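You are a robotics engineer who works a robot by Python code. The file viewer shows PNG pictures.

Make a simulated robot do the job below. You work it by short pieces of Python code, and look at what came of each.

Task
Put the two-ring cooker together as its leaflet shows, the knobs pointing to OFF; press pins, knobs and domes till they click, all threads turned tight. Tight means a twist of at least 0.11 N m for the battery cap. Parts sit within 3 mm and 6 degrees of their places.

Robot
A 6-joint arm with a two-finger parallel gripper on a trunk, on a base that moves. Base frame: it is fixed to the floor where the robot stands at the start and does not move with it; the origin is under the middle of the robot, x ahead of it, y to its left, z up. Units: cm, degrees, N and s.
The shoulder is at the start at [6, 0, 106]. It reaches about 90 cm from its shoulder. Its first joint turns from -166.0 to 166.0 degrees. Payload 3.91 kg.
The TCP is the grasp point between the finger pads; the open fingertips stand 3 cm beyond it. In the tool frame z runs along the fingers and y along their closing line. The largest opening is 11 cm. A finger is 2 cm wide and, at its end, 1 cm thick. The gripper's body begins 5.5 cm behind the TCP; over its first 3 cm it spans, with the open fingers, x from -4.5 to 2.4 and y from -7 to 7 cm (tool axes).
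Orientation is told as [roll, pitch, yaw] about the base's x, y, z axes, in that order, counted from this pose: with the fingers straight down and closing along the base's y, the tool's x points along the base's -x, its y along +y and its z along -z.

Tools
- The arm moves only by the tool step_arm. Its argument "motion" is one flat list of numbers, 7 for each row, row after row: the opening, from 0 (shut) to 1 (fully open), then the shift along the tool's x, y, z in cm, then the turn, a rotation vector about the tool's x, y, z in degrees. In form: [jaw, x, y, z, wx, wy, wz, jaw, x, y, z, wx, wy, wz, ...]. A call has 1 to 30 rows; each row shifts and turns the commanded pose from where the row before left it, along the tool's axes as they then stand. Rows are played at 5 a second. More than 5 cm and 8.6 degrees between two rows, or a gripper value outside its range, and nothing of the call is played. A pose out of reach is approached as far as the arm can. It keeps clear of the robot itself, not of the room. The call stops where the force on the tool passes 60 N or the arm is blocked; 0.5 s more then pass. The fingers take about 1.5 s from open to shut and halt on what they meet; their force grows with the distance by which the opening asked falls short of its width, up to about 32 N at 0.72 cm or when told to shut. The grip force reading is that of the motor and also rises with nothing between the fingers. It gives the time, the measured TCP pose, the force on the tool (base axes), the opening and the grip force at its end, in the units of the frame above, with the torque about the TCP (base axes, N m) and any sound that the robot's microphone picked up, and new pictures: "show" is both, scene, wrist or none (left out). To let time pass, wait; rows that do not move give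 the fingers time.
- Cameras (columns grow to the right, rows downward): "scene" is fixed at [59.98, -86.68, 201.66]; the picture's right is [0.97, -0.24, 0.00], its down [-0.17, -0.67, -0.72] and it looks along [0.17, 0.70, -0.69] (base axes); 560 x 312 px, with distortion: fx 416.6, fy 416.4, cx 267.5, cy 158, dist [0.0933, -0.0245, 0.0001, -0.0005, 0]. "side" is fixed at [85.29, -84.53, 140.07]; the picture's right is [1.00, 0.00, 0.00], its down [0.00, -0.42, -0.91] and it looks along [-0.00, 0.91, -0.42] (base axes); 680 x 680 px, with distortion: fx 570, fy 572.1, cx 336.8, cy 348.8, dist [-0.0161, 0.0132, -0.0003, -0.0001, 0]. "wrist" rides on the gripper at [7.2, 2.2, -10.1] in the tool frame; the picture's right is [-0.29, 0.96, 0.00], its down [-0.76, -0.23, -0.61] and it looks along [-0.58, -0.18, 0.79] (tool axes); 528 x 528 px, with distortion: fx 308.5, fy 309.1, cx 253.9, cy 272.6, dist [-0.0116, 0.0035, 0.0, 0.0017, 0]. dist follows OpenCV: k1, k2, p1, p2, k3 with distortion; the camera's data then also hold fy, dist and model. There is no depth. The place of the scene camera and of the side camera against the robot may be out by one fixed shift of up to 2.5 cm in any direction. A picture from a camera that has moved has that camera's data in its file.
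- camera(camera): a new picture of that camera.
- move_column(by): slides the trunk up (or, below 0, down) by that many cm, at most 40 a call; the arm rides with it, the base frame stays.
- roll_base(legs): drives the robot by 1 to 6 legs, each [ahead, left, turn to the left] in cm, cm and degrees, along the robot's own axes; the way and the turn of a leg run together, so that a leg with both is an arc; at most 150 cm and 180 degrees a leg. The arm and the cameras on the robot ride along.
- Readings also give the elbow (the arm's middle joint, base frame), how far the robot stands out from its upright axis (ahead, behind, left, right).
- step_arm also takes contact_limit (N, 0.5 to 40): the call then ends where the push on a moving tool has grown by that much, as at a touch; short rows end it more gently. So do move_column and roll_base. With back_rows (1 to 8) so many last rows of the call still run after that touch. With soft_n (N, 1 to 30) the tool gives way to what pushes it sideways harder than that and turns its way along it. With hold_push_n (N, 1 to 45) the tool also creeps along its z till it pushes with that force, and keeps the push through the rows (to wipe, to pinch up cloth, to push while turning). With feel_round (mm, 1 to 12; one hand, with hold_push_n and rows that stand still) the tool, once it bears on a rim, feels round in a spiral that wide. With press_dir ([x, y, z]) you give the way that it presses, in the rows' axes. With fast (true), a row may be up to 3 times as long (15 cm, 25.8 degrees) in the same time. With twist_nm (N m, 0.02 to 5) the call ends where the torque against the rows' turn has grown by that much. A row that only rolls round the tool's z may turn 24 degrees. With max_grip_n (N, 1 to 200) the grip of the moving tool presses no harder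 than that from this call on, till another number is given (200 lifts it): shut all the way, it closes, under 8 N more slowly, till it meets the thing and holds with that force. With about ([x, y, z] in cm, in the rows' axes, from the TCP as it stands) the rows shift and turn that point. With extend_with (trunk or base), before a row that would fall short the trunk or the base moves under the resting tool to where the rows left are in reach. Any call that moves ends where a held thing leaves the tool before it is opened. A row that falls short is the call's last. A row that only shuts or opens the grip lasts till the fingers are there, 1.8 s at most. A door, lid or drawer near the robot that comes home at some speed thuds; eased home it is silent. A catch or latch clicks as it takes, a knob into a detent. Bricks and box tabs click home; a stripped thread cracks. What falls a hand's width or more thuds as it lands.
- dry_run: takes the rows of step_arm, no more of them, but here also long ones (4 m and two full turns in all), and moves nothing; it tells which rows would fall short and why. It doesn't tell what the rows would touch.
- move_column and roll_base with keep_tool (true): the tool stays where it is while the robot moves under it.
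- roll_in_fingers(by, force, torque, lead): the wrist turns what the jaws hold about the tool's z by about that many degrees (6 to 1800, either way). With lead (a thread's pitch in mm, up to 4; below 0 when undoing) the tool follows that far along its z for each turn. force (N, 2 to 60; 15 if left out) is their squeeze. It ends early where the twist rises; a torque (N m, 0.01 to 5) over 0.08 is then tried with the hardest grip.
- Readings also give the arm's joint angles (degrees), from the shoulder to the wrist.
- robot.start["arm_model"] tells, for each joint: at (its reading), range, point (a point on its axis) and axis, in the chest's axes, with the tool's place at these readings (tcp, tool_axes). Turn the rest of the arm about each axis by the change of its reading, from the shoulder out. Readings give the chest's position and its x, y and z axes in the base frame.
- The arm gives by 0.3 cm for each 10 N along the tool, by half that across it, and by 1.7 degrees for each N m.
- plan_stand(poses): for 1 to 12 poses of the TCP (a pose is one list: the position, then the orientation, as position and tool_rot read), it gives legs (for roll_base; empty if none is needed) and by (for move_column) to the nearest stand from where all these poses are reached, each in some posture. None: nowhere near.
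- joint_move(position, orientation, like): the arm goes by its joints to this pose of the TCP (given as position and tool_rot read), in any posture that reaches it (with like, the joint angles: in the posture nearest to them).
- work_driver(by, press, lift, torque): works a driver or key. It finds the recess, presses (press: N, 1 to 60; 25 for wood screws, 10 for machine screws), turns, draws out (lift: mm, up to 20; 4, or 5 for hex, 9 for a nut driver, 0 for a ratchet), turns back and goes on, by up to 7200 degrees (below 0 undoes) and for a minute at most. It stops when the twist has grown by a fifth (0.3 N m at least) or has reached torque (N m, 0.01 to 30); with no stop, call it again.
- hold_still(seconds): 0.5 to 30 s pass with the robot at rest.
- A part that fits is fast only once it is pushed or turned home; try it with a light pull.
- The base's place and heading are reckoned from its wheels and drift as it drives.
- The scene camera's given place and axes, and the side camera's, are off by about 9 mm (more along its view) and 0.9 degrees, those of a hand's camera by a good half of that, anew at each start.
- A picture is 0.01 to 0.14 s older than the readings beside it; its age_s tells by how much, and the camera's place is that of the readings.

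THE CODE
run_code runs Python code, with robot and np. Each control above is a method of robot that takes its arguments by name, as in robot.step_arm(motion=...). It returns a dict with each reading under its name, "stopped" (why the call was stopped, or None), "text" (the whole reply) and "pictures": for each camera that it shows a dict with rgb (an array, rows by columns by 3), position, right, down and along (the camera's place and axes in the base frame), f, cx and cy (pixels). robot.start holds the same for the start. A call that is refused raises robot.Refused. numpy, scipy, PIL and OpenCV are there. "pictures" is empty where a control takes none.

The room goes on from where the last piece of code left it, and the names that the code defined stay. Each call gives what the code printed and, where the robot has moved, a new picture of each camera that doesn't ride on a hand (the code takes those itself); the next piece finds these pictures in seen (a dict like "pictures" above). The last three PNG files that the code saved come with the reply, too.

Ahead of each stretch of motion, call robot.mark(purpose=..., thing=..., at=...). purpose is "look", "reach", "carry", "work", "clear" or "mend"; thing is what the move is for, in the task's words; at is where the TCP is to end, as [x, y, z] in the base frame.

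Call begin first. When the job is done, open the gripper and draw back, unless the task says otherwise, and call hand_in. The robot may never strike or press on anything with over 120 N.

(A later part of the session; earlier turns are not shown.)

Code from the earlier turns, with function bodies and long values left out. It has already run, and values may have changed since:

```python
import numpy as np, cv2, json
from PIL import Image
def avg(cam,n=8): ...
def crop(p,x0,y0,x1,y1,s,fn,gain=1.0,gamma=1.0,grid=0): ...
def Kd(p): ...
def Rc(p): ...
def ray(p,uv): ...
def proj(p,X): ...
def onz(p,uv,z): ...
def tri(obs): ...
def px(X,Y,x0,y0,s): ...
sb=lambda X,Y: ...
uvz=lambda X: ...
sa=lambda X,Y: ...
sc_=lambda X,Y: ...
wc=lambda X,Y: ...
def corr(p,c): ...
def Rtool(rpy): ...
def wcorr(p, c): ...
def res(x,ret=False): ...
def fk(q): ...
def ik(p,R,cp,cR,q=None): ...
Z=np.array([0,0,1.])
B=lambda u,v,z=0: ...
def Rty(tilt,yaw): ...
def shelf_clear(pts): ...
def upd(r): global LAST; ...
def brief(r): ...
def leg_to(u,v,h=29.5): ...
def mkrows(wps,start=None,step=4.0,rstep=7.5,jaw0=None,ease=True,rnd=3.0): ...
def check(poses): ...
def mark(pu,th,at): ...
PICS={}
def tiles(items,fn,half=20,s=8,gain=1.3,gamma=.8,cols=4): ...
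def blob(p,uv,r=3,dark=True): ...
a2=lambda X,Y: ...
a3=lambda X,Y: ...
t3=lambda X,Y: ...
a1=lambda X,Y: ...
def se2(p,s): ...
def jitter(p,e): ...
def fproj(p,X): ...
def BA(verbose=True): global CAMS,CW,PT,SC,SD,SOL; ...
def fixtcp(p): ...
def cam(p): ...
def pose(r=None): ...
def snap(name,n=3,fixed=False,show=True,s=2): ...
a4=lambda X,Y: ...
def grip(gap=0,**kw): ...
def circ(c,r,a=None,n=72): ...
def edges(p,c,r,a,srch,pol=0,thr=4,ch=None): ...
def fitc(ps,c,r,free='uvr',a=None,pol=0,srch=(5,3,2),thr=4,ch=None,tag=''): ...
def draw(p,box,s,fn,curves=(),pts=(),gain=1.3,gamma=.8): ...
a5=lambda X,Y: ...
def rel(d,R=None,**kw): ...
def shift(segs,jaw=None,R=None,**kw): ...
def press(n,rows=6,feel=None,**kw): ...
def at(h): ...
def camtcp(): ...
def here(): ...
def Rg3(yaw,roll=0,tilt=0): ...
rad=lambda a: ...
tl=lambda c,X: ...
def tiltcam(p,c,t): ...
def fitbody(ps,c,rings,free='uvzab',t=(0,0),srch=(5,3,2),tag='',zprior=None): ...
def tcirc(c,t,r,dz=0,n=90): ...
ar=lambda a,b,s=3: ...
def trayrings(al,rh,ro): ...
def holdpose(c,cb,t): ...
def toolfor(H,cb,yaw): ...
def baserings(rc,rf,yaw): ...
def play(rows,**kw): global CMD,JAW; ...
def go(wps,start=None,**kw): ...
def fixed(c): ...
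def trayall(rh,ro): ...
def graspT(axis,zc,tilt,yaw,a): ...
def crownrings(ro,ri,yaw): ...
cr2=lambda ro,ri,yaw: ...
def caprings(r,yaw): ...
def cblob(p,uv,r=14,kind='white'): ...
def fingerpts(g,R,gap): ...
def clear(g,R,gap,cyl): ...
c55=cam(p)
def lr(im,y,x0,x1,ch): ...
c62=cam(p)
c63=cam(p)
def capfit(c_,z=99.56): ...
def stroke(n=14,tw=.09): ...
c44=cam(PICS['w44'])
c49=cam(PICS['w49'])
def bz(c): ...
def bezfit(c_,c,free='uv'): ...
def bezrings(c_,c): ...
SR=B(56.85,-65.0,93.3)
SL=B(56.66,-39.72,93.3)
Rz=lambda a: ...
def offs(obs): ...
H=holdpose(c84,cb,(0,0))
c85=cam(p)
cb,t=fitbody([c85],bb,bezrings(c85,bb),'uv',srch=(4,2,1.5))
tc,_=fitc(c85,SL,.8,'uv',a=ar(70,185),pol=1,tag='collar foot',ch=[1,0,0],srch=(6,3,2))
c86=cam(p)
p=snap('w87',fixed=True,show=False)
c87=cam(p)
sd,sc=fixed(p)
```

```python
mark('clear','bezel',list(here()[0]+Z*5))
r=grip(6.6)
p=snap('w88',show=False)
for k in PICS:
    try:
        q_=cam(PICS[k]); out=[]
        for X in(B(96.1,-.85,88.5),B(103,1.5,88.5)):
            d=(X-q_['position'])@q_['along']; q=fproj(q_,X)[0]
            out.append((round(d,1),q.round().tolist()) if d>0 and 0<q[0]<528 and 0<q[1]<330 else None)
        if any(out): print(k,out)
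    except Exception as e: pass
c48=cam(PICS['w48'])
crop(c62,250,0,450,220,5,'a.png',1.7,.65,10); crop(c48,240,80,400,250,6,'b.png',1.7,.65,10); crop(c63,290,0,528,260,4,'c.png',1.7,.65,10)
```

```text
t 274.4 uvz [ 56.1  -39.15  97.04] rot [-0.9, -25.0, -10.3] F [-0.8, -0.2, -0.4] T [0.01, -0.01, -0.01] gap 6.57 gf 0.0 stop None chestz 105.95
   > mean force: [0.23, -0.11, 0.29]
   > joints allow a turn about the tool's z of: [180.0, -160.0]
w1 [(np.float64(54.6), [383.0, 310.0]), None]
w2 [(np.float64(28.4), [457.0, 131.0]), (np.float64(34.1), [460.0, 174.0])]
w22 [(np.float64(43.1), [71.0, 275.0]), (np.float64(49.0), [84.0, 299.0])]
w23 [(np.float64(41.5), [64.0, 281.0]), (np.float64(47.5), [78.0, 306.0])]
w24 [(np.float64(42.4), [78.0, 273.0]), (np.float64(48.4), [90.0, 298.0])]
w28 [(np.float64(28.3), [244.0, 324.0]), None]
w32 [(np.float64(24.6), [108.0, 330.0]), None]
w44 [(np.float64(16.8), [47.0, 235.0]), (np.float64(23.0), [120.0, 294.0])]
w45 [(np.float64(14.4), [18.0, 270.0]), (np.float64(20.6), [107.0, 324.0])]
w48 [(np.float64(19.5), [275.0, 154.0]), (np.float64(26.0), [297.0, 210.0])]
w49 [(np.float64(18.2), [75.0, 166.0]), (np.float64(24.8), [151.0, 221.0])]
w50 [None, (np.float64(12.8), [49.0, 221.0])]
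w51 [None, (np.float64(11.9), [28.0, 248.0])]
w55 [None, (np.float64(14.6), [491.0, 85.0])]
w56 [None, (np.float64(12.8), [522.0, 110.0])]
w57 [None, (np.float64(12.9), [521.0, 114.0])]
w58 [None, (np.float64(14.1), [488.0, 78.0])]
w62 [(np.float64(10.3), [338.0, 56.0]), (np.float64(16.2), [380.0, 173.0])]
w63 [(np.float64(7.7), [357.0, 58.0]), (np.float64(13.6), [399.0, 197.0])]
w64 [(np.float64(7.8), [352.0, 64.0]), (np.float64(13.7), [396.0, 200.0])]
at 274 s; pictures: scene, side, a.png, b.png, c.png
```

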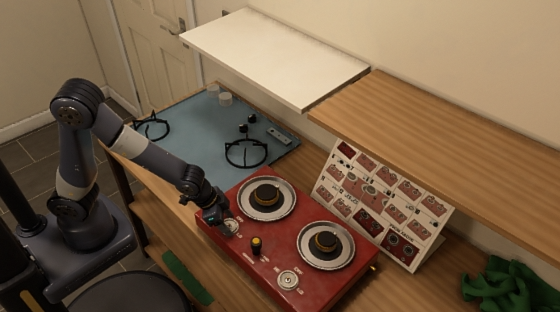

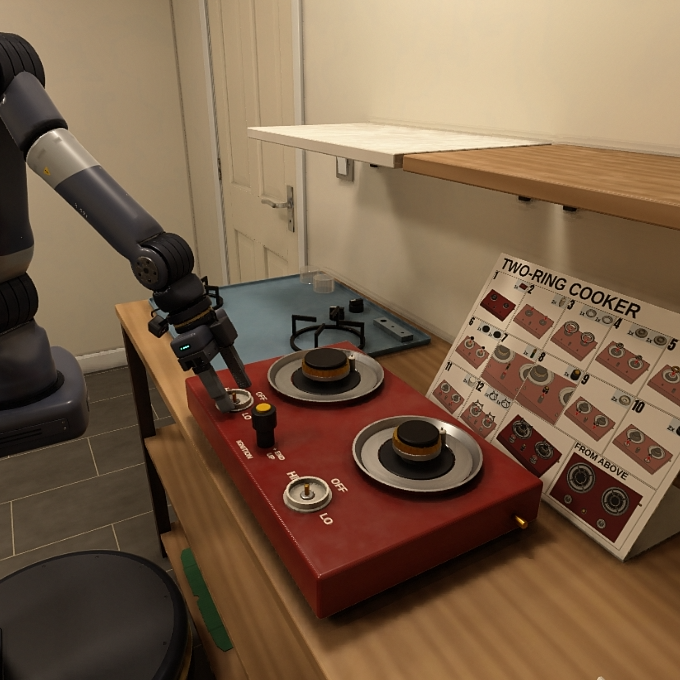

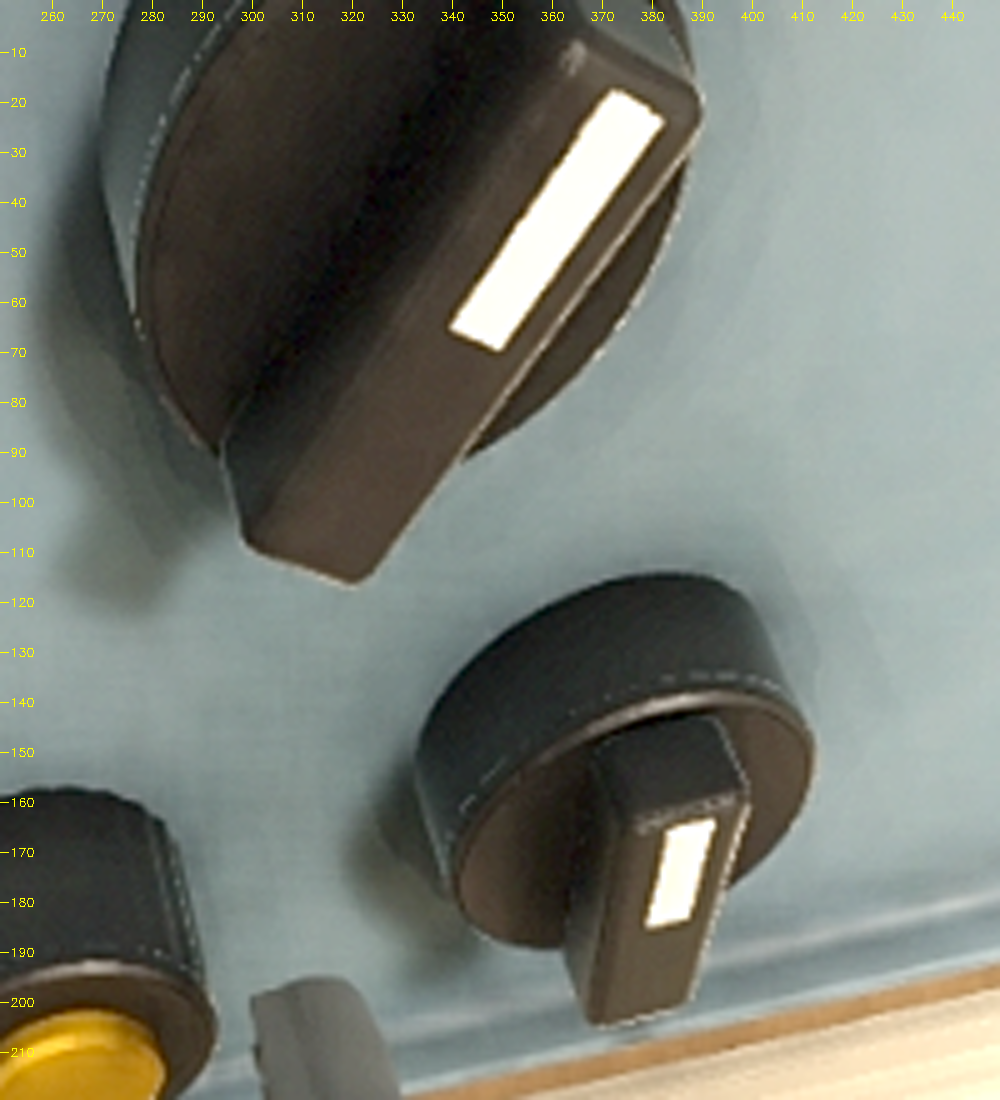

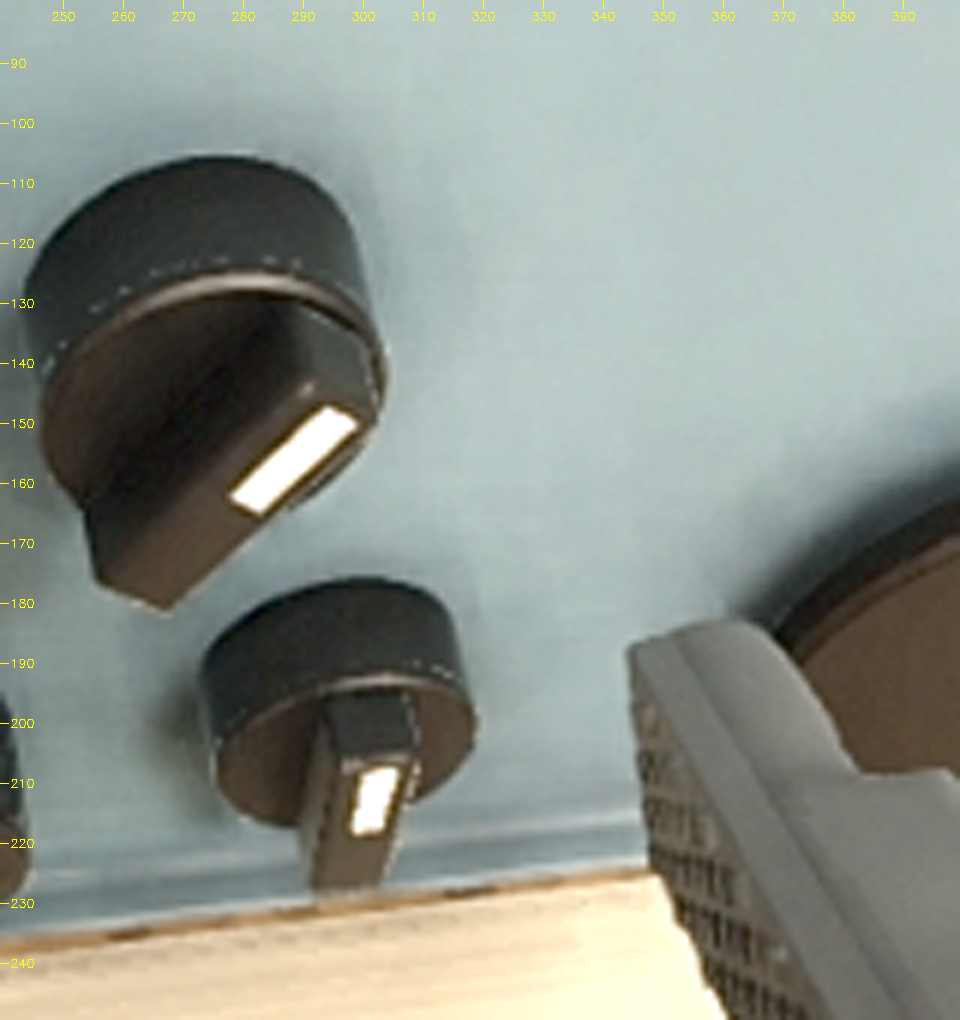

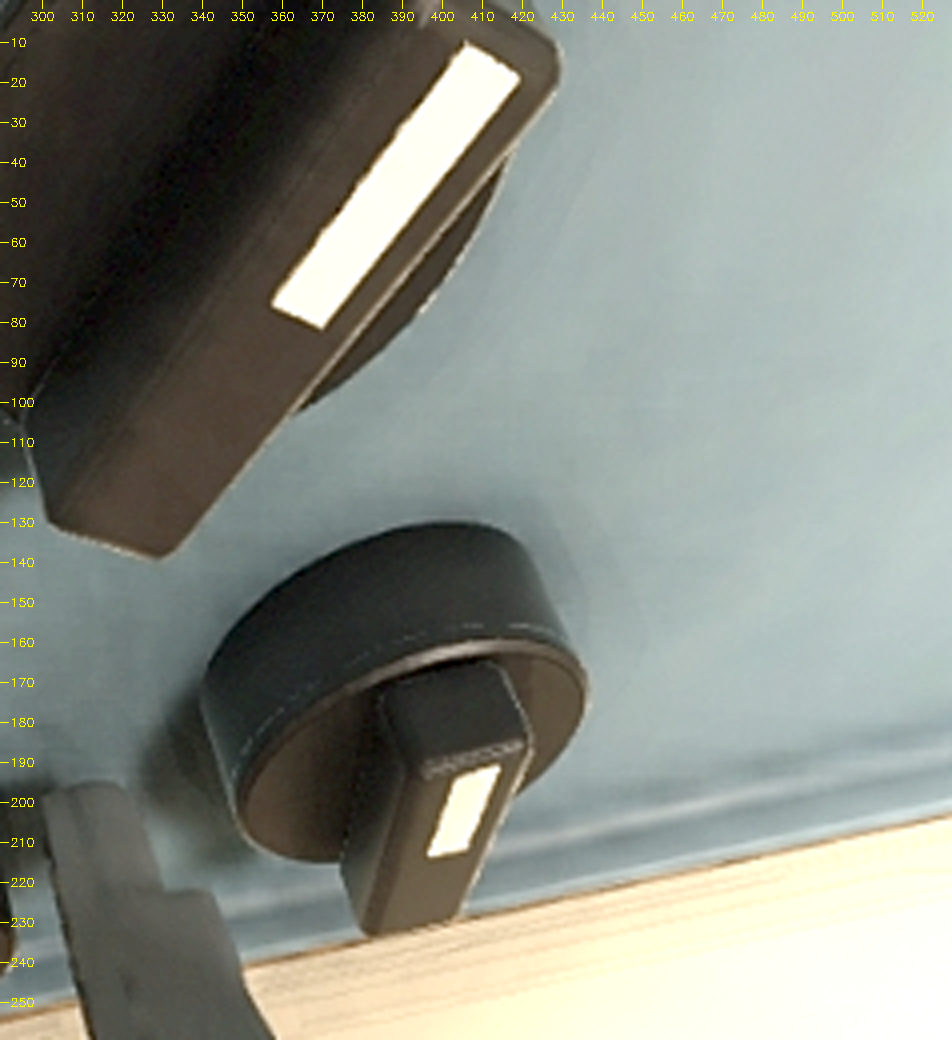

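```python
def markfit(c_,X,z,rad_=30):
    q=fproj(c_,X)[0]; im=c_['rgb'].astype(float).mean(2); x0,y0=int(q[0]),int(q[1])
    from scipy.ndimage import label,binary_dilation
    ys,xs=np.mgrid[:im.shape[0],:im.shape[1]]; near=np.hypot(xs-q[0],ys-q[1])<6
    hi=np.percentile(im[near],90); lab,n=label(im>hi*.68); ids=lab[near]; k=np.bincount(ids[ids>0]).argmax(); m=binary_dilation(lab==k,iterations=2)
    lo=np.percentile(im[m],5); w=np.clip((im[m]-lo)/(hi-lo),0,1); P=onz(c_,np.c_[xs[m],ys[m]].astype(float),z); P=np.array([uvz(v) for v in P])[:,:2]
    d=np.linalg.norm(onz(c_,np.c_[xs[m],ys[m]].astype(float),z)-c_['position'],axis=1); w=w*(w>.25)
    c=(P*w[:,None]).sum(0)/w.sum(); C=((P-c).T*w)@(P-c)/w.sum(); e,v=np.linalg.eigh(C); a=np.degrees(np.arctan2(v[1,1],v[0,1]))%180
    print('  mark',c.round(2),'dir',round(a,1),'size',np.sqrt(12*e).round(2),'n',int(w.sum())); return B(*c,z),a
for c_ in(c48,c49,c44,c62,c63): markfit(c_,B(95.42,-.29,89.27),89.27)
for c_ in(c48,c49,c55,c62,c63): markfit(c_,B(102.16,1.52,89.27),89.27)
k2,rk=fitc([c62,c63],B(103,1.5,86.3),2.0,'uvr',a=ar(130,270),pol=1,tag='k2 foot')
k2t,rkt=fitc([c62,c63],B(103,1.5,87.9),2.0,'uvzr',a=np.r_[ar(50,110),ar(290,330)],pol=1,tag='k2 top')
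k1,rk1=fitc([c48],B(96.1,-.85,86.3),2.0,'uvr',a=ar(110,260),pol=1,tag='k1 foot')
def bar(c,a,z,L=1.75,W=.55):
    e=rad(a);n=rad(a+90); s=np.linspace(-1,1,25)[:,None]; c=c*[1,1,0]+Z*z
    return np.vstack([c+e*L*s+n*W,c+e*L*s-n*W,c+n*W*s+e*L,c+n*W*s-e*L])
draw(c63,(320,110,460,250),7,'a.png',[circ(k2,rk),circ(k2+Z*1.65,rk-.1),bar(k2,179,89.27),bar(k2,179,87.95)],gain=1.7,gamma=.65)
for t in(7,8,9,10):
    g,R=graspT(B(96.1,-.85,0),88.1,t,-38,.8); g2,R2=graspT(SR,95.5+1.6,t,-179.4,.8); print(t,check([(g,R)]),check([(g2,Rg3(-120,0,t)),(g2,R2)]))
for t in(24,26,28):
    g,R=graspT(B(103.1,1.5,0),88.1,t,-1,.5); g2,R2=graspT(SL,95.5+1.6,t,-179.4,.5); print(t,check([(g,R)]),check([(g2,Rg3(-80,0,t)),(g2,Rg3(-130,0,t)),(g2,R2)]))
```

```text
mark [95.5  -0.18] dir 142.7 size [0.44 1.42] n 113
  mark [95.53 -0.35] dir 141.5 size [0.42 1.49] n 132
  mark [95.41 -0.24] dir 141.3 size [0.41 1.45] n 138
  mark [95.4  -0.36] dir 142.0 size [0.41 1.41] n 630
  mark [95.48 -0.42] dir 142.0 size [0.41 1.42] n 1178
  mark [102.21   1.62] dir 0.6 size [0.42 1.5 ] n 47
  mark [102.28   1.42] dir 179.5 size [0.42 1.51] n 54
  mark [101.94   1.39] dir 180.0 size [0.4  1.42] n 250
  mark [102.11   1.42] dir 180.0 size [0.41 1.49] n 154
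  mark [102.26   1.37] dir 179.5 size [0.41 1.48] n 185
fit k2 foot [103.15   1.42  86.3    1.95] n 81 med 0.34
fit k2 top [103.12   1.34  88.03   1.83] n 63 med 0.31
fit k1 foot [96.27 -0.74 86.3   1.89] n 50 med 0.13
7 (np.float64(8.54504567877204), np.float64(1.846279758503127e-10), np.float64(10.167927462104208), array([-6.54, 80.51, 10.17, -5.03, 84.41, 45.56])) (np.float64(16.76376990208349), np.float64(9.637378362261116e-11), np.float64(19.327252970354923), array([ 59.94,  68.33,  19.33,  -6.1 ,  95.82, 119.78]))
8 (np.float64(8.265740493920067), np.float64(2.7549140522495435e-14), np.float64(12.728623863806531), array([-6.78, 79.29, 12.73, -5.79, 82.4 , 46.02])) (np.float64(16.38132002993255), np.float64(6.078791370395363e-10), np.float64(18.03956723476816), array([ 59.63,  69.01,  18.04,  -6.96,  96.95, 119.92]))
9 (np.float64(8.03329788198996), np.float64(3.410361132398875e-11), np.float64(15.020913451730895), array([-7.02, 78.21, 15.02, -6.56, 80.53, 46.5 ])) (np.float64(16.002658225831514), np.float64(1.0092439759098438e-11), np.float64(16.6903480507711), array([ 59.33,  69.73,  16.69,  -7.82,  98.11, 120.03]))
10 (np.float64(7.8389192581649425), np.float64(1.9371370440316452e-13), np.float64(17.112697969303014), array([-7.27, 77.23, 17.11, -7.36, 78.77, 47.02])) (np.float64(15.628111604500528), np.float64(2.604268354701712e-12), np.float64(15.270110962764816), array([ 59.03,  70.49,  15.27,  -8.69,  99.31, 120.1 ]))
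24 (np.float64(9.698099402347694), np.float64(2.538148687512523e-14), np.float64(10.548915451043529), array([-7.23, 81.64, 10.55, -4.08, 64.14,  9.99])) (np.float64(11.48199609471557), np.float64(4.594182026251641e-11), np.float64(72.5993049027893), array([ 38.93,  41.26,  72.6 , -14.84,  85.42, 144.95]))
26 (np.float64(9.187886244033763), np.float64(9.036125242052493e-10), np.float64(16.70133048882313), array([-7.33, 78.92, 16.7 , -4.68, 58.75, 10.59])) (np.float64(10.96609987315966), np.float64(1.4598086617291553e-10), np.float64(71.35400979706988), array([ 38.41,  42.32,  71.35, -15.8 ,  87.36, 145.44]))
28 (np.float64(8.903388490970599), np.float64(1.6639742963548068e-13), np.float64(21.621977919521377), array([-7.43, 76.82, 21.62, -5.35, 53.99, 11.26])) (np.float64(10.50021843090035), np.float64(6.4670711260097675e-12), np.float64(70.1105010306515), array([ 37.9 ,  43.41,  70.11, -16.73,  89.3 , 145.87]))
at 274 s; pictures: a.png
```

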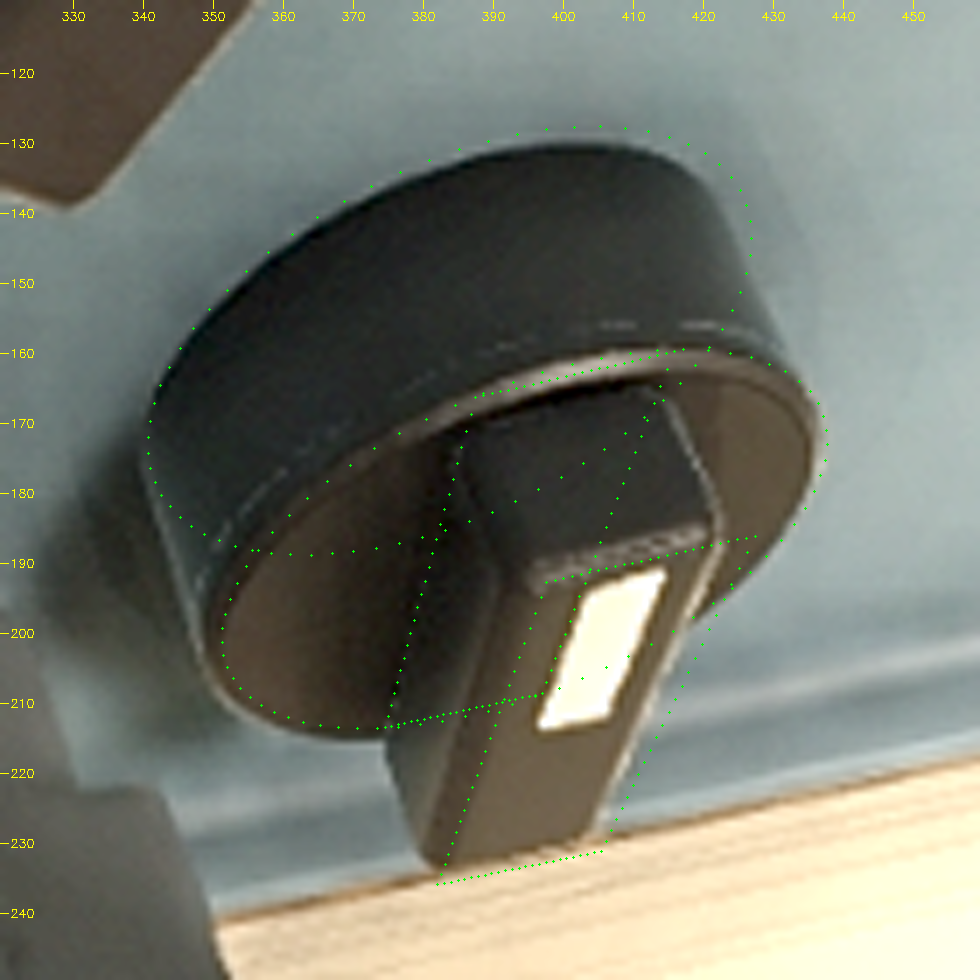

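```python
K1=B(96.15,-.85,86.3)
g,R=graspT(K1,88.2,10,-38,.75); print(uvz(g))
pre=g-rad(-38)*1.2+Z*1.9
CMD=here()
wps=[(CMD[0]+B(.3,.8,4.2),None,6.6),(B(70,-22,101),Rg3(-39,0,19),4.5),(B(86,-5,98.5),Rg3(-38,0,12),3.2),(pre+B(-2.6,.4,1.8),R,3.0),(pre,R,3.0)]
rows=go(wps+[(g,R,3.0)],dry=True,step=4.4)
r=robot.dry_run(motion=[float(v) for row in rows for v in row]); print(r['text'])
rows,poses=mkrows(wps,start=CMD,step=4.4)
print(np.array([uvz(p_) for p_,R_ in poses]).round(1).tolist())
```

```text
[95.89 -0.65 91.32]
rows 16 shelf 1.7 ikerr 0.00 minq3 16 q [-7.23 77.47 16.46 -7.34 79.18 46.93]
every row is in reach
[[56.3, -38.8, 99.1], [57.9, -36.6, 101.2], [60.7, -33.3, 101.1], [63.5, -29.9, 101.1], [66.3, -26.5, 101.1], [69.1, -23.2, 101.0], [72.0, -19.9, 100.7], [75.0, -16.7, 100.2], [77.9, -13.6, 99.8], [80.9, -10.4, 99.3], [83.9, -7.2, 98.8], [86.9, -4.2, 97.9], [90.0, -1.6, 96.3], [93.2, 0.3, 94.4], [94.9, 0.1, 93.2]]
at 274 s; pictures: scene, side
```

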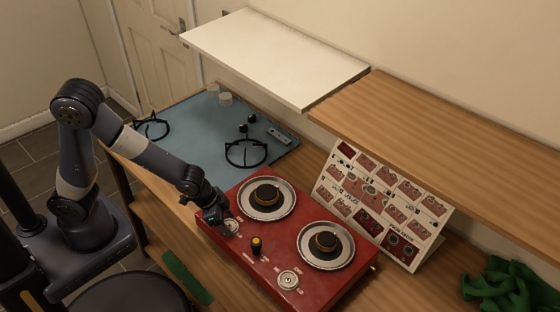

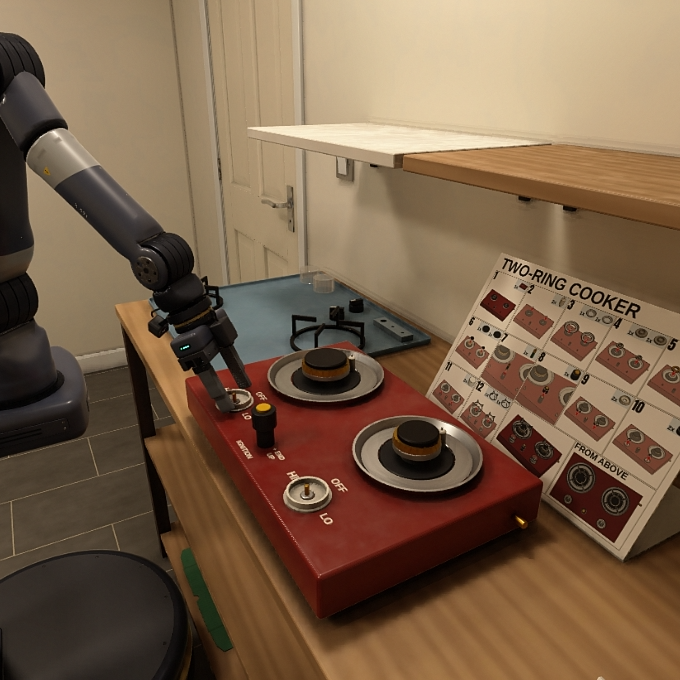

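```python
wps=[(CMD[0]+B(.2,.4,4.4),None,6.6),(B(69,-20,100.6),Rg3(-39,0,19),4.5),(B(83,-2,97),Rg3(-38,0,13),3.2),(pre+B(-3,.6,1.3),R,3.0),(pre,R,3.0)]
mark('reach','knob',list(g))
r=go(wps,step=4.4)
p=snap('w89',fixed=True,show=False); c89=cam(p); sd,sc=fixed(p)
def knobfit(c_,c,z0=86.3,free='uv'):
    az=np.degrees(np.arctan2(*uvz(c_['position']-c)[1::-1]))
    f,rf=fitc(c_,c*[1,1,0]+Z*z0,1.9,free,a=ar(az-75,az+75),pol=1,tag='knob foot',srch=(6,3,2)); return f,rf
f,rf=knobfit(c89,K1,free='uvr'); m,a=markfit(c89,B(95.45,-.33,89.1),89.1)
draw(c89,(170,110,350,290),5,'a.png',[circ(f,rf),bar(f,a,89.1),bar(f,a,87.95)],gain=1.7,gamma=.65)
draw(sd,(200,360,270,425),11,'b.png',[circ(SL+Z*.2,3)])
```

```text
rows 16 shelf 3.4 ikerr 0.00 minq3 21 q [-7.97 73.76 20.74 -7.45 78.7  47.75]
t 278.8 uvz [94.86  0.07 93.38] rot [0.3, -9.9, -8.5] F [0.1, -0.5, 0.5] T [-0.02, 0.02, -0.03] gap 3.03 gf 0.1 stop None chestz 105.91
   > joints allow a turn about the tool's z of: [120.0, -220.0]
   miss [-0.11 -0.01  0.17] [0.28 0.11 0.05]
fit knob foot [96.07 -1.04 86.3   1.91] n 50 med 0.11
  mark [95.39 -0.52] dir 141.6 size [0.42 1.51] n 163
at 279 s; pictures: scene, side, a.png, b.png
```

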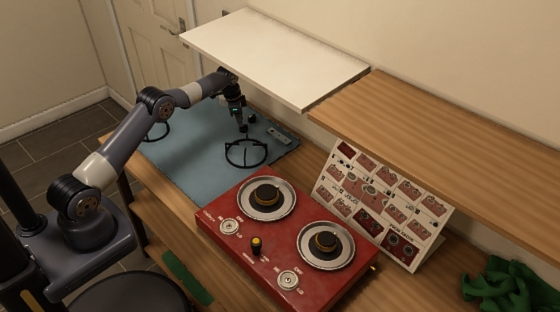

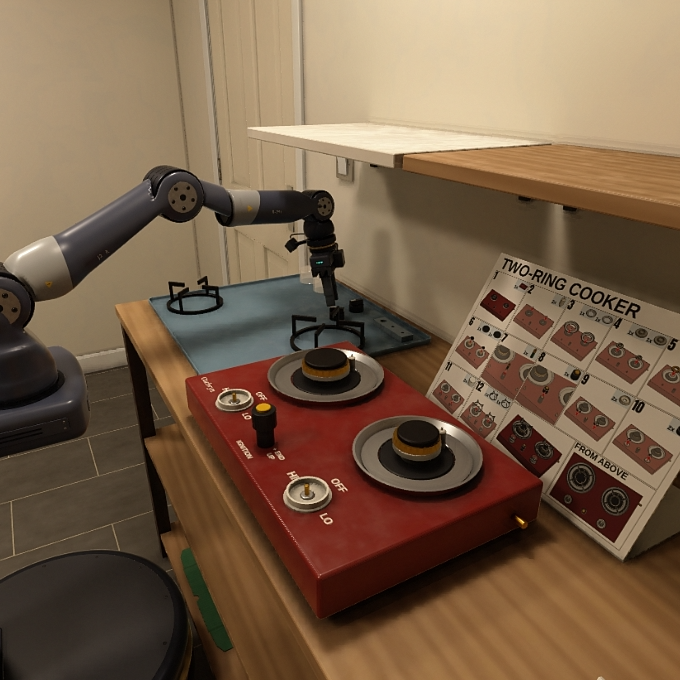

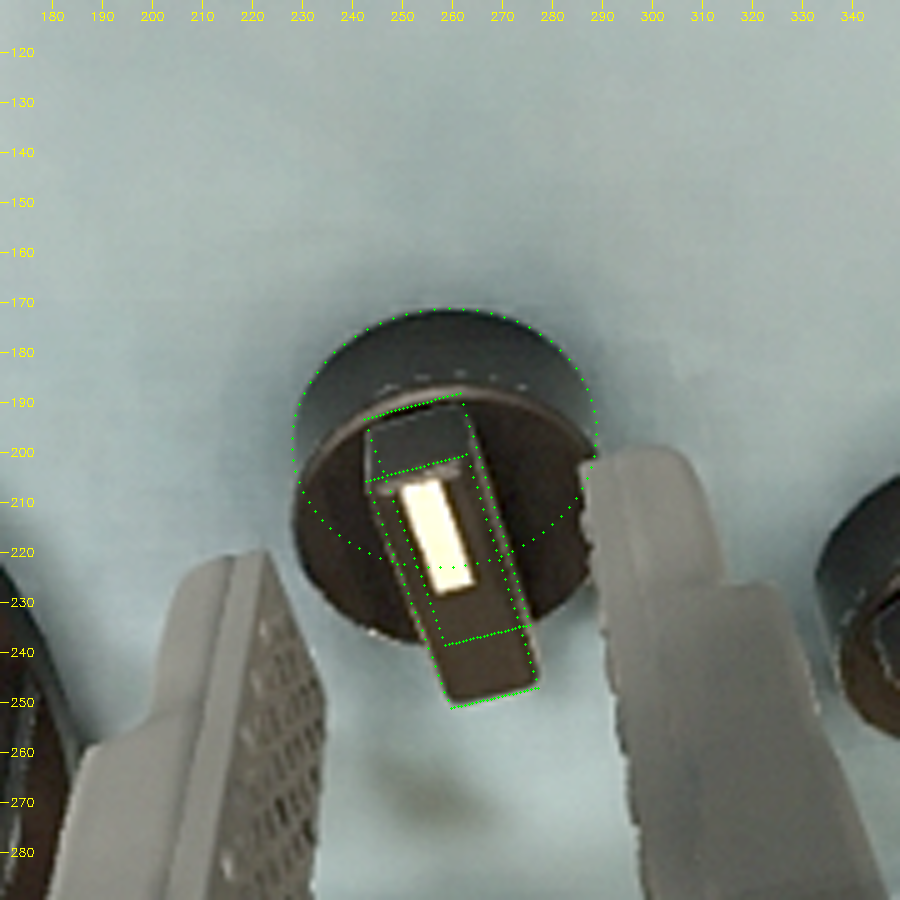

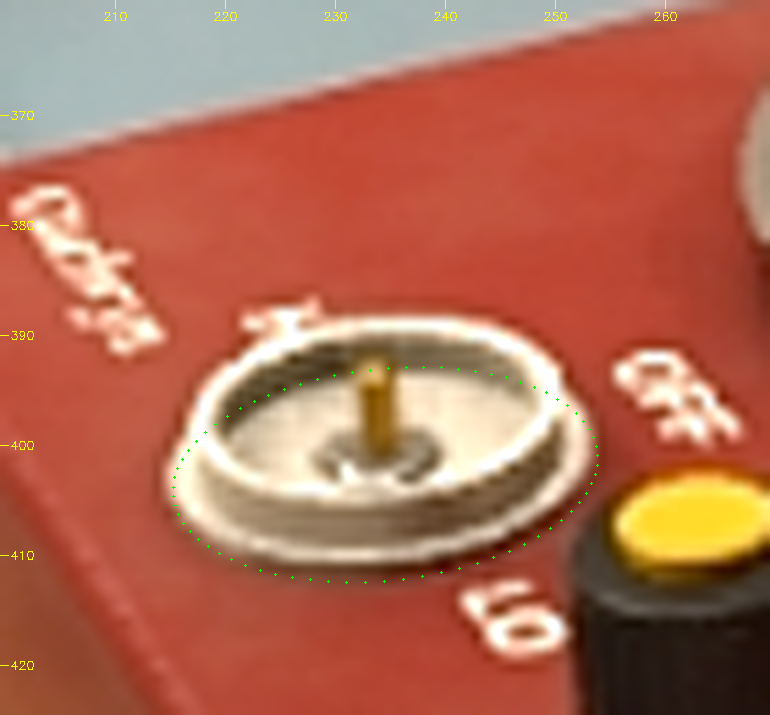

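```python
K1=B(96.07,-1.04,86.3)
g,R=graspT(K1,88.08,10,-38,.72)
d=g-here()[0]; print(uvz(d))
r=shift([(d*[.75,.75,.45],1),(d*[.25,.25,.55],2)],jaw=2.4,contact_limit=4)
p=snap('w90',show=False); c90=cam(p)
f,rf=knobfit(c90,K1,free='uvr'); print(tl(c90,f))
if abs(tl(c90,f)[1])<.3:
    r=grip(0,max_grip_n=200)
    p=snap('w91',show=False); c91=cam(p)
    f,rf=knobfit(c91,K1,free='uvr'); print(tl(c91,f))
    a=crop(c90,190,140,330,280,4,'a.png',1.6,.7,10); b=draw(c91,(190,140,330,280),4,'a.png',[circ(f,rf)],gain=1.6,gamma=.7)
    Image.fromarray(np.hstack([a,b])).save('a.png')
```

```text
[ 1.   -0.93 -2.19]
t 280.3 uvz [95.93 -0.85 91.25] rot [0.2, -9.9, -8.5] F [0.4, -0.4, 0.1] T [0.01, 0.05, -0.05] gap 2.44 gf 0.1 stop None chestz 105.91
   > joints allow a turn about the tool's z of: [120.0, -210.0]
fit knob foot [95.95 -0.9  86.3   1.88] n 49 med 0.13
[ 0.62 -0.06  4.88]
t 280.8 uvz [96.07 -0.85 91.12] rot [0.1, -9.7, -8.4] F [0.3, -0.7, 1.3] T [-0.04, -0.01, 0.0] gap 1.09 gf 31.8 stop None chestz 105.92
   > mean force: [0.02, 0.06, 1.3]
   > joints allow a turn about the tool's z of: [120.0, -210.0]
fit knob foot [95.97 -0.84 86.3   1.88] n 50 med 0.14
[0.71 0.   4.78]
at 281 s; pictures: scene, side, a.png
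```

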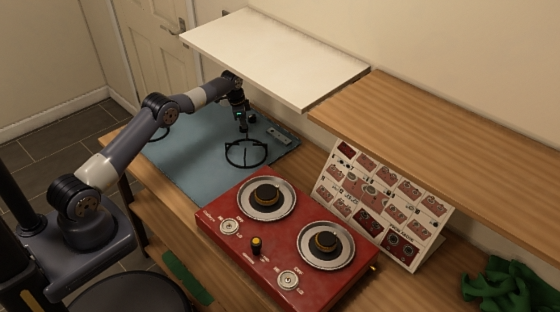

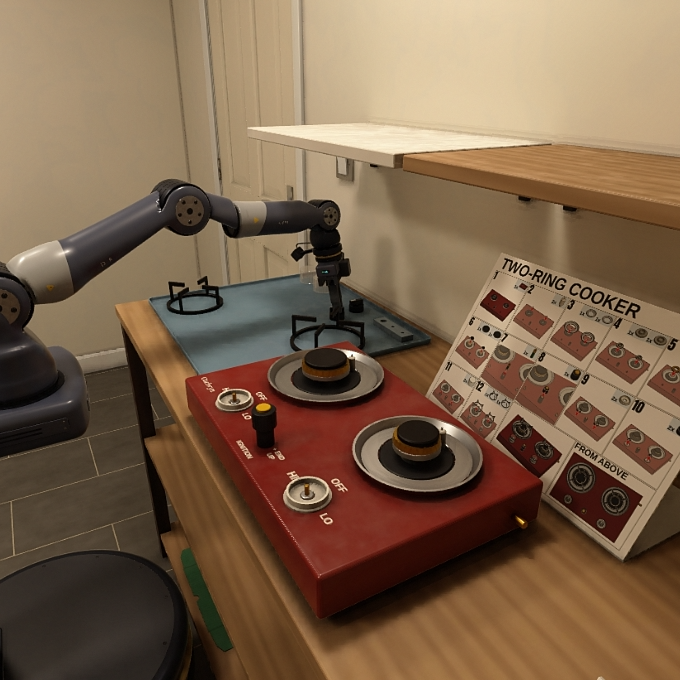

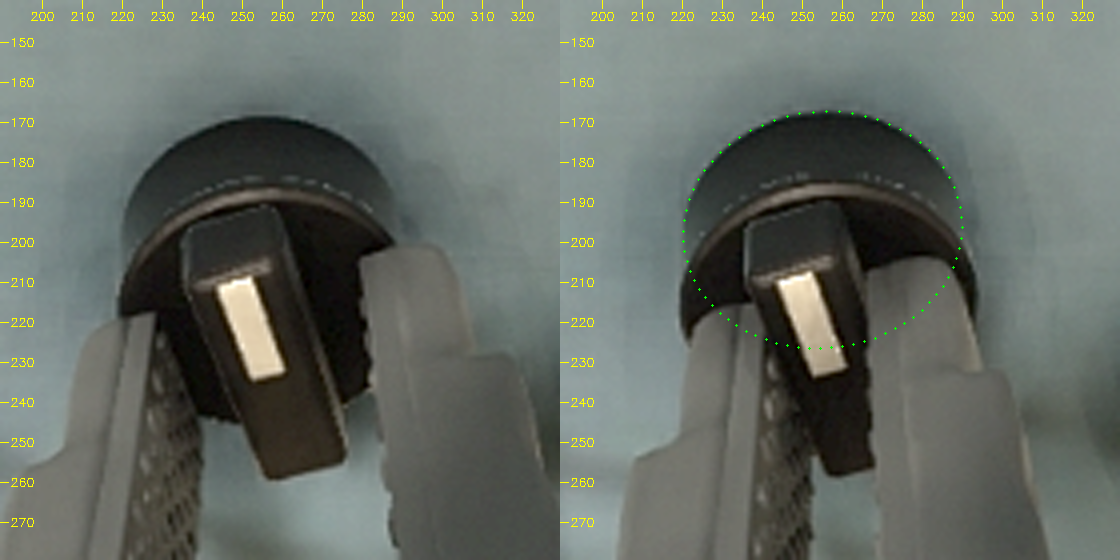

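```python
f,rf=knobfit(c91,K1,z0=86.28); m,a1=markfit(c91,f+Z*2.8+rad(142)*.87,89.1); print(tl(c91,f))
H=holdpose(c91,f,(0,0))
SR=B(56.85,-65.1,93.3)
yw=.6-141.8
g,R=toolfor(H,SR+Z*2.55,yw); print(uvz(g))
CMD=here()
wps=[(CMD[0]+B(-1.5,0,3.4),Rz(-3)@CMD[1],0),(B(85,-3.5,98.6),Rz(-20)@CMD[1],0),(B(69,-24,103.5),Rz(-65)@CMD[1],0),(B(63.5,-52,103.5),Rz(-113)@CMD[1],0),(g+B(1,3,1.2),Rz(yw+4)@CMD[1],0),(g,R,0)]
rows=go(wps,dry=True,step=4.4,rstep=8)
r=robot.dry_run(motion=[float(v) for row in rows for v in row]); print(r['text'])
rows,poses=mkrows(wps,start=CMD,step=4.4,rstep=8)
print(np.array([uvz(p_+R_@H[0]) for p_,R_ in poses]).round(1).tolist())
```

```text
fit knob foot [96.   -0.86 86.28  1.9 ] n 50 med 0.14
  mark [95.23 -0.29] dir 141.8 size [0.42 1.46] n 204
[ 0.68 -0.    4.81]
[ 57.  -65.1 100.7]
rows 21 shelf 1.2 ikerr 0.00 minq3 14 q [ 59.42  70.67  14.02  -8.55 100.13 119.3 ]
every row is in reach
[[95.2, -0.9, 88.2], [92.1, -1.6, 90.7], [88.3, -2.7, 92.4], [84.8, -4.4, 93.8], [82.0, -7.5, 94.7], [79.4, -10.8, 95.5], [76.8, -14.2, 96.3], [74.2, -17.5, 97.1], [71.6, -20.8, 97.9], [69.3, -24.3, 98.5], [68.1, -28.4, 98.6], [67.3, -32.6, 98.6], [66.4, -36.8, 98.6], [65.6, -41.0, 98.6], [64.7, -45.3, 98.6], [63.9, -49.5, 98.6], [62.7, -53.3, 98.4], [60.9, -56.5, 97.9], [59.1, -59.8, 97.4], [57.5, -63.2, 96.6], [56.9, -65.1, 95.8]]
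at 281 s; pictures: scene, side
```

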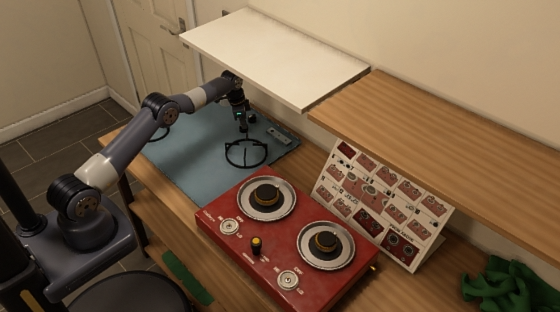

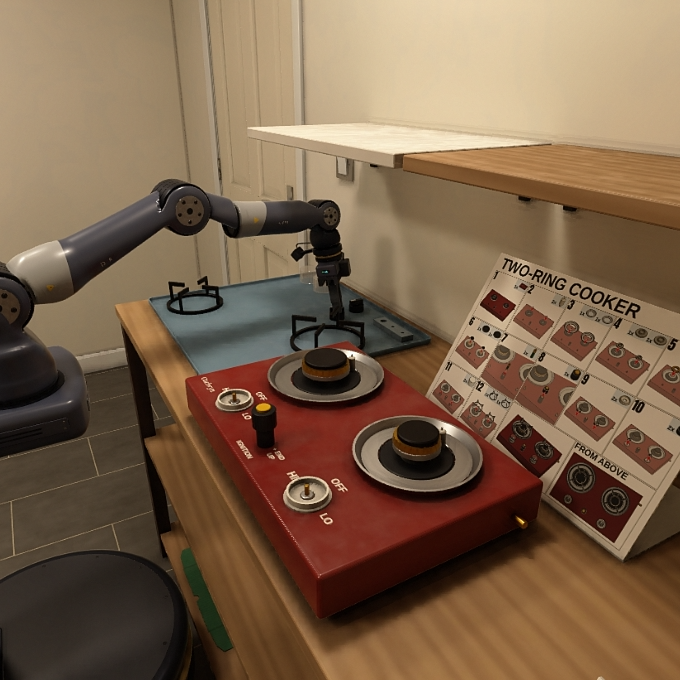

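```python
wps=[(CMD[0]+B(-1.3,.2,3.2),Rz(-3)@CMD[1],0),(B(80,0,97.6),Rz(-25)@CMD[1],0),(B(68,-23,103.4),Rz(-68)@CMD[1],0),(B(63.8,-53,103.4),Rz(-115)@CMD[1],0),(g+B(1,3,1.2),Rz(yw+4)@CMD[1],0),(g,R,0)]
rows,poses=mkrows(wps,start=CMD,step=4.4,rstep=8)
print(np.array([uvz(p_+R_@H[0]) for p_,R_ in poses]).round(1).tolist())
mark('carry','knob',list(g-Z*2.2))
r=go(wps,step=4.4,rstep=8,minclear=2.5)
p=snap('w92',fixed=True,show=False); c92=cam(p); sd,sc=fixed(p); print(at(H[0]))
bb=c92['tcp']+c92['R']@H[0]
draw(c92,(160,90,360,290),5,'a.png',[circ(bb,1.9),circ(SR+Z*1.05,2.6),circ(SR,3)],gain=1.4,gamma=.7)
draw(sd,(270,440,345,520),10,'b.png',[circ(bb,1.9),circ(SR+Z*1.05,2.6)])
```

```text
[[95.3, -0.8, 88.3], [91.8, -0.6, 90.1], [87.6, -0.4, 91.1], [83.3, -0.3, 92.0], [79.8, -1.3, 93.0], [77.6, -4.7, 93.9], [75.7, -8.5, 94.9], [73.7, -12.2, 95.8], [71.7, -16.0, 96.7], [69.8, -19.7, 97.7], [68.1, -23.6, 98.4], [67.3, -27.8, 98.5], [66.7, -32.1, 98.5], [66.1, -36.4, 98.5], [65.4, -40.7, 98.5], [64.8, -44.9, 98.5], [64.2, -49.2, 98.5], [63.3, -53.3, 98.4], [61.4, -56.6, 98.0], [59.3, -59.8, 97.4], [57.5, -63.2, 96.6], [56.9, -65.1, 95.8]]
rows 22 shelf 3.0 ikerr 0.00 minq3 14 q [ 59.42  70.67  14.02  -8.55 100.13 119.3 ]
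t 286.4 uvz [ 56.68 -64.95 100.81] rot [0.1, -9.8, -149.6] F [0.1, -0.1, 0.1] T [-0.01, -0.02, 0.01] gap 1.08 gf 31.9 stop None chestz 105.94
   > joints allow a turn about the tool's z of: [50.0, -290.0]
   miss [-0.31  0.21  0.04] [-0.04 -0.    0.  ]
[ 56.53 -64.9   95.89]
at 286 s; pictures: scene, side, a.png, b.png
```

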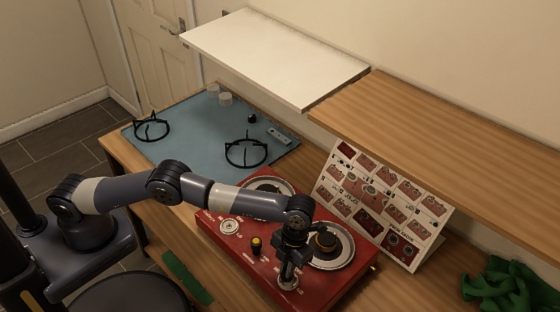

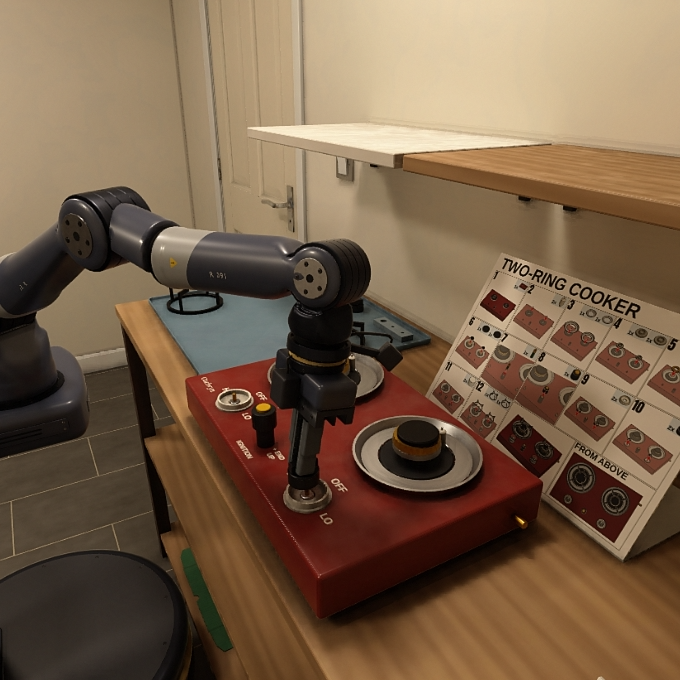

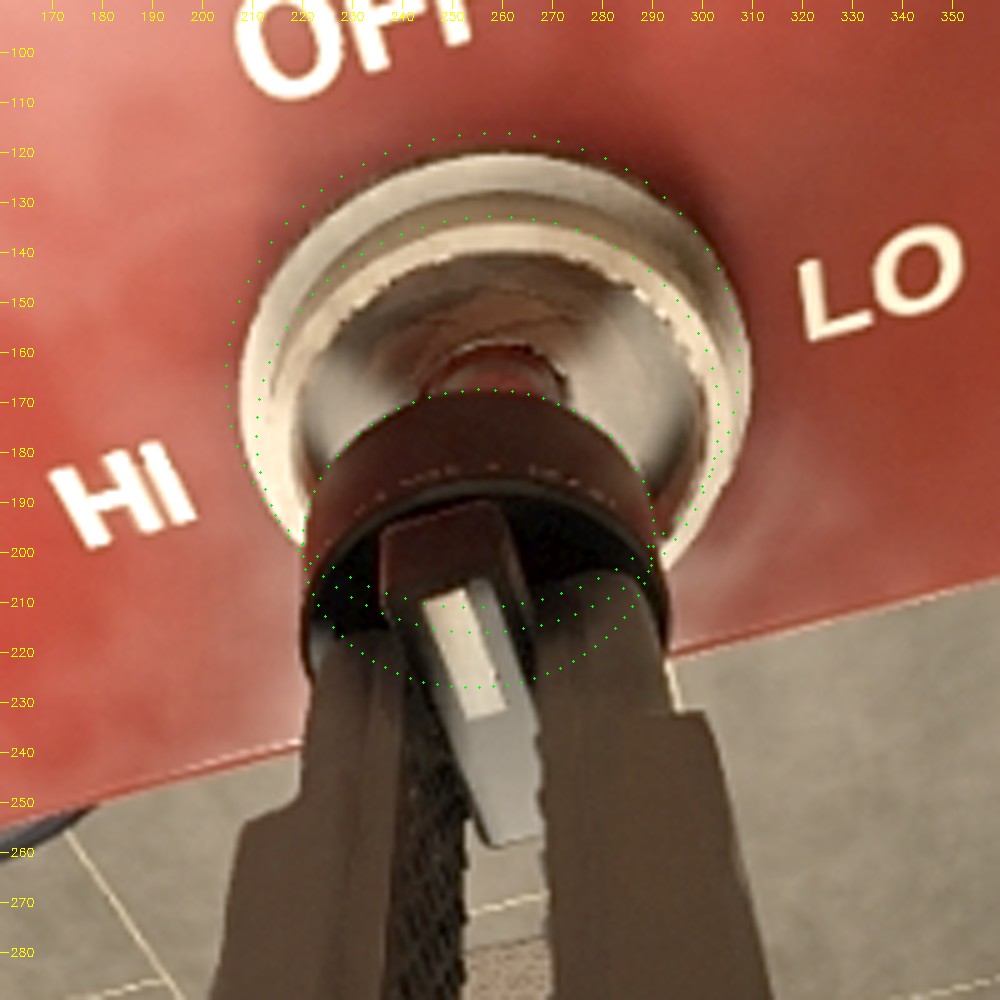

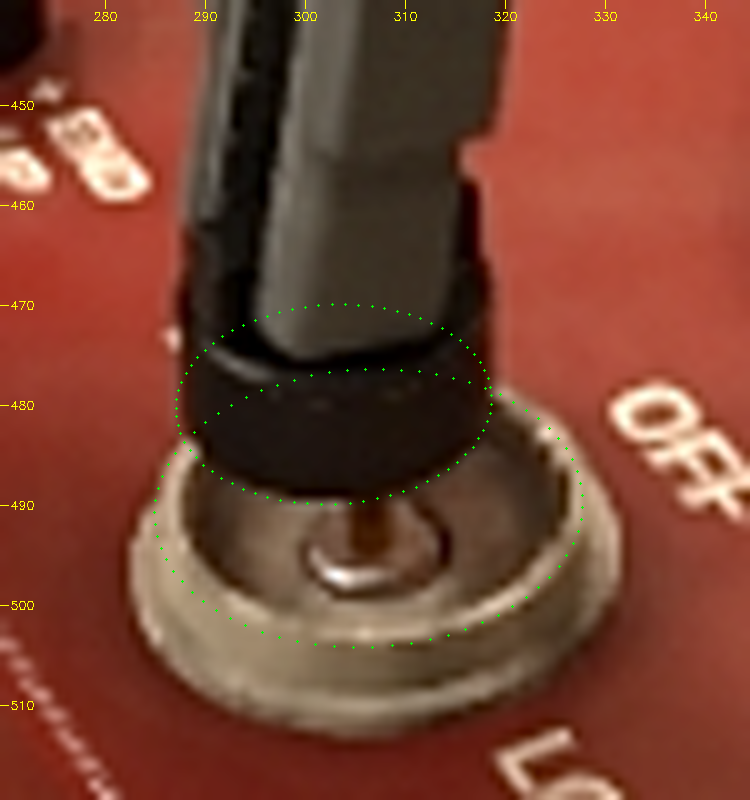

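```python
az=np.degrees(np.arctan2(*uvz(c92['position']-SR)[1::-1]))
tf,rf=fitc(c92,SR+Z*.2,2.95,'uvr',a=ar(az-125,az+125),pol=-1,tag='flange',ch=[0,1,1],srch=(6,3,2))
tc,rc=fitc(c92,SR+Z*.2,.88,'uv',a=ar(az-60,az+60),pol=0,tag='hole',srch=(4,2))
f,_=knobfit(c92,bb,z0=bb[2]); m,a1=markfit(c92,f+Z*2.8+rad(0)*.87,bb[2]+2.8)
e1=onz(c92,np.array([165,253.]),93.3); e2=onz(c92,np.array([355,206.]),93.3); print('edge dir',np.degrees(np.arctan2(*uvz(e1-e2)[1::-1]))-90)
im=c92['rgb'].astype(float)
def txt(c_,box,z=93.3):
    x0,y0,x1,y1=box; s=c_['rgb'][y0:y1,x0:x1,2].astype(float); ys,xs=np.nonzero(s>(s.max()+np.median(s))/2); P=np.array([uvz(v) for v in onz(c_,np.c_[xs+x0,ys+y0].astype(float),z)]); return (P.max(0)+P.min(0))/2,P.max(0)-P.min(0)
for nm,b_ in(('OFF',(195,60,275,113)),('HI',(165,172,203,203)),('LO',(315,130,358,162))):
    c_,s_=txt(c92,b_); d_=c_-uvz(tf); print(nm,c_,s_,np.degrees(np.arctan2(d_[1],d_[0])))
ims=sd['rgb'].astype(float)
for y in(472,475,478): print(y,lr(ims,y,284,323,[1,0,0]))
d=offs([(c92,f,0,tf,0),(sd,(303.1,479.5),95.95,(306.5,492),94.1)])
draw(c92,(160,50,360,290),4,'a.png',[circ(f,1.9),circ(tf,rf),circ(tc,rc)],gain=1.4,gamma=.7)
```

```text
fit flange [ 56.71 -65.2   93.5    2.98] n 82 med 0.18
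fit hole [ 56.72 -65.23  93.5    0.88] n 31 med 0.17
fit knob foot [ 56.54 -64.84  95.82   1.9 ] n 44 med 0.16
  mark [ 57.33 -64.83] dir 179.1 size [0.45 1.51] n 228
edge dir 0.5391205728228243
OFF [ 61.14 -65.12  93.3 ] [1.01 2.71 0.  ] 1.0597002757738103
HI [ 56.9  -60.53  93.3 ] [1.11 1.43 0.  ] 87.64934776251299
LO [ 56.96 -69.74  93.3 ] [0.96 1.71 0.  ] -86.75445412278391
472 (np.float64(302.94408014571945), np.float64(26.08076009501188))
475 (np.float64(303.32598530394114), np.float64(27.981308411214954))
478 (np.float64(303.15894039735093), np.float64(30.030812324929972))
  held [ 56.54 -64.84  95.82] target [ 56.71 -65.2   93.5 ] across 0.34 along -0.22
  held [ 56.51 -64.97  95.95] target [ 56.82 -65.18  94.1 ] across -0.37 along -0.06
  shift [ 0.23 -0.38  0.  ]
at 286 s; pictures: a.png
```

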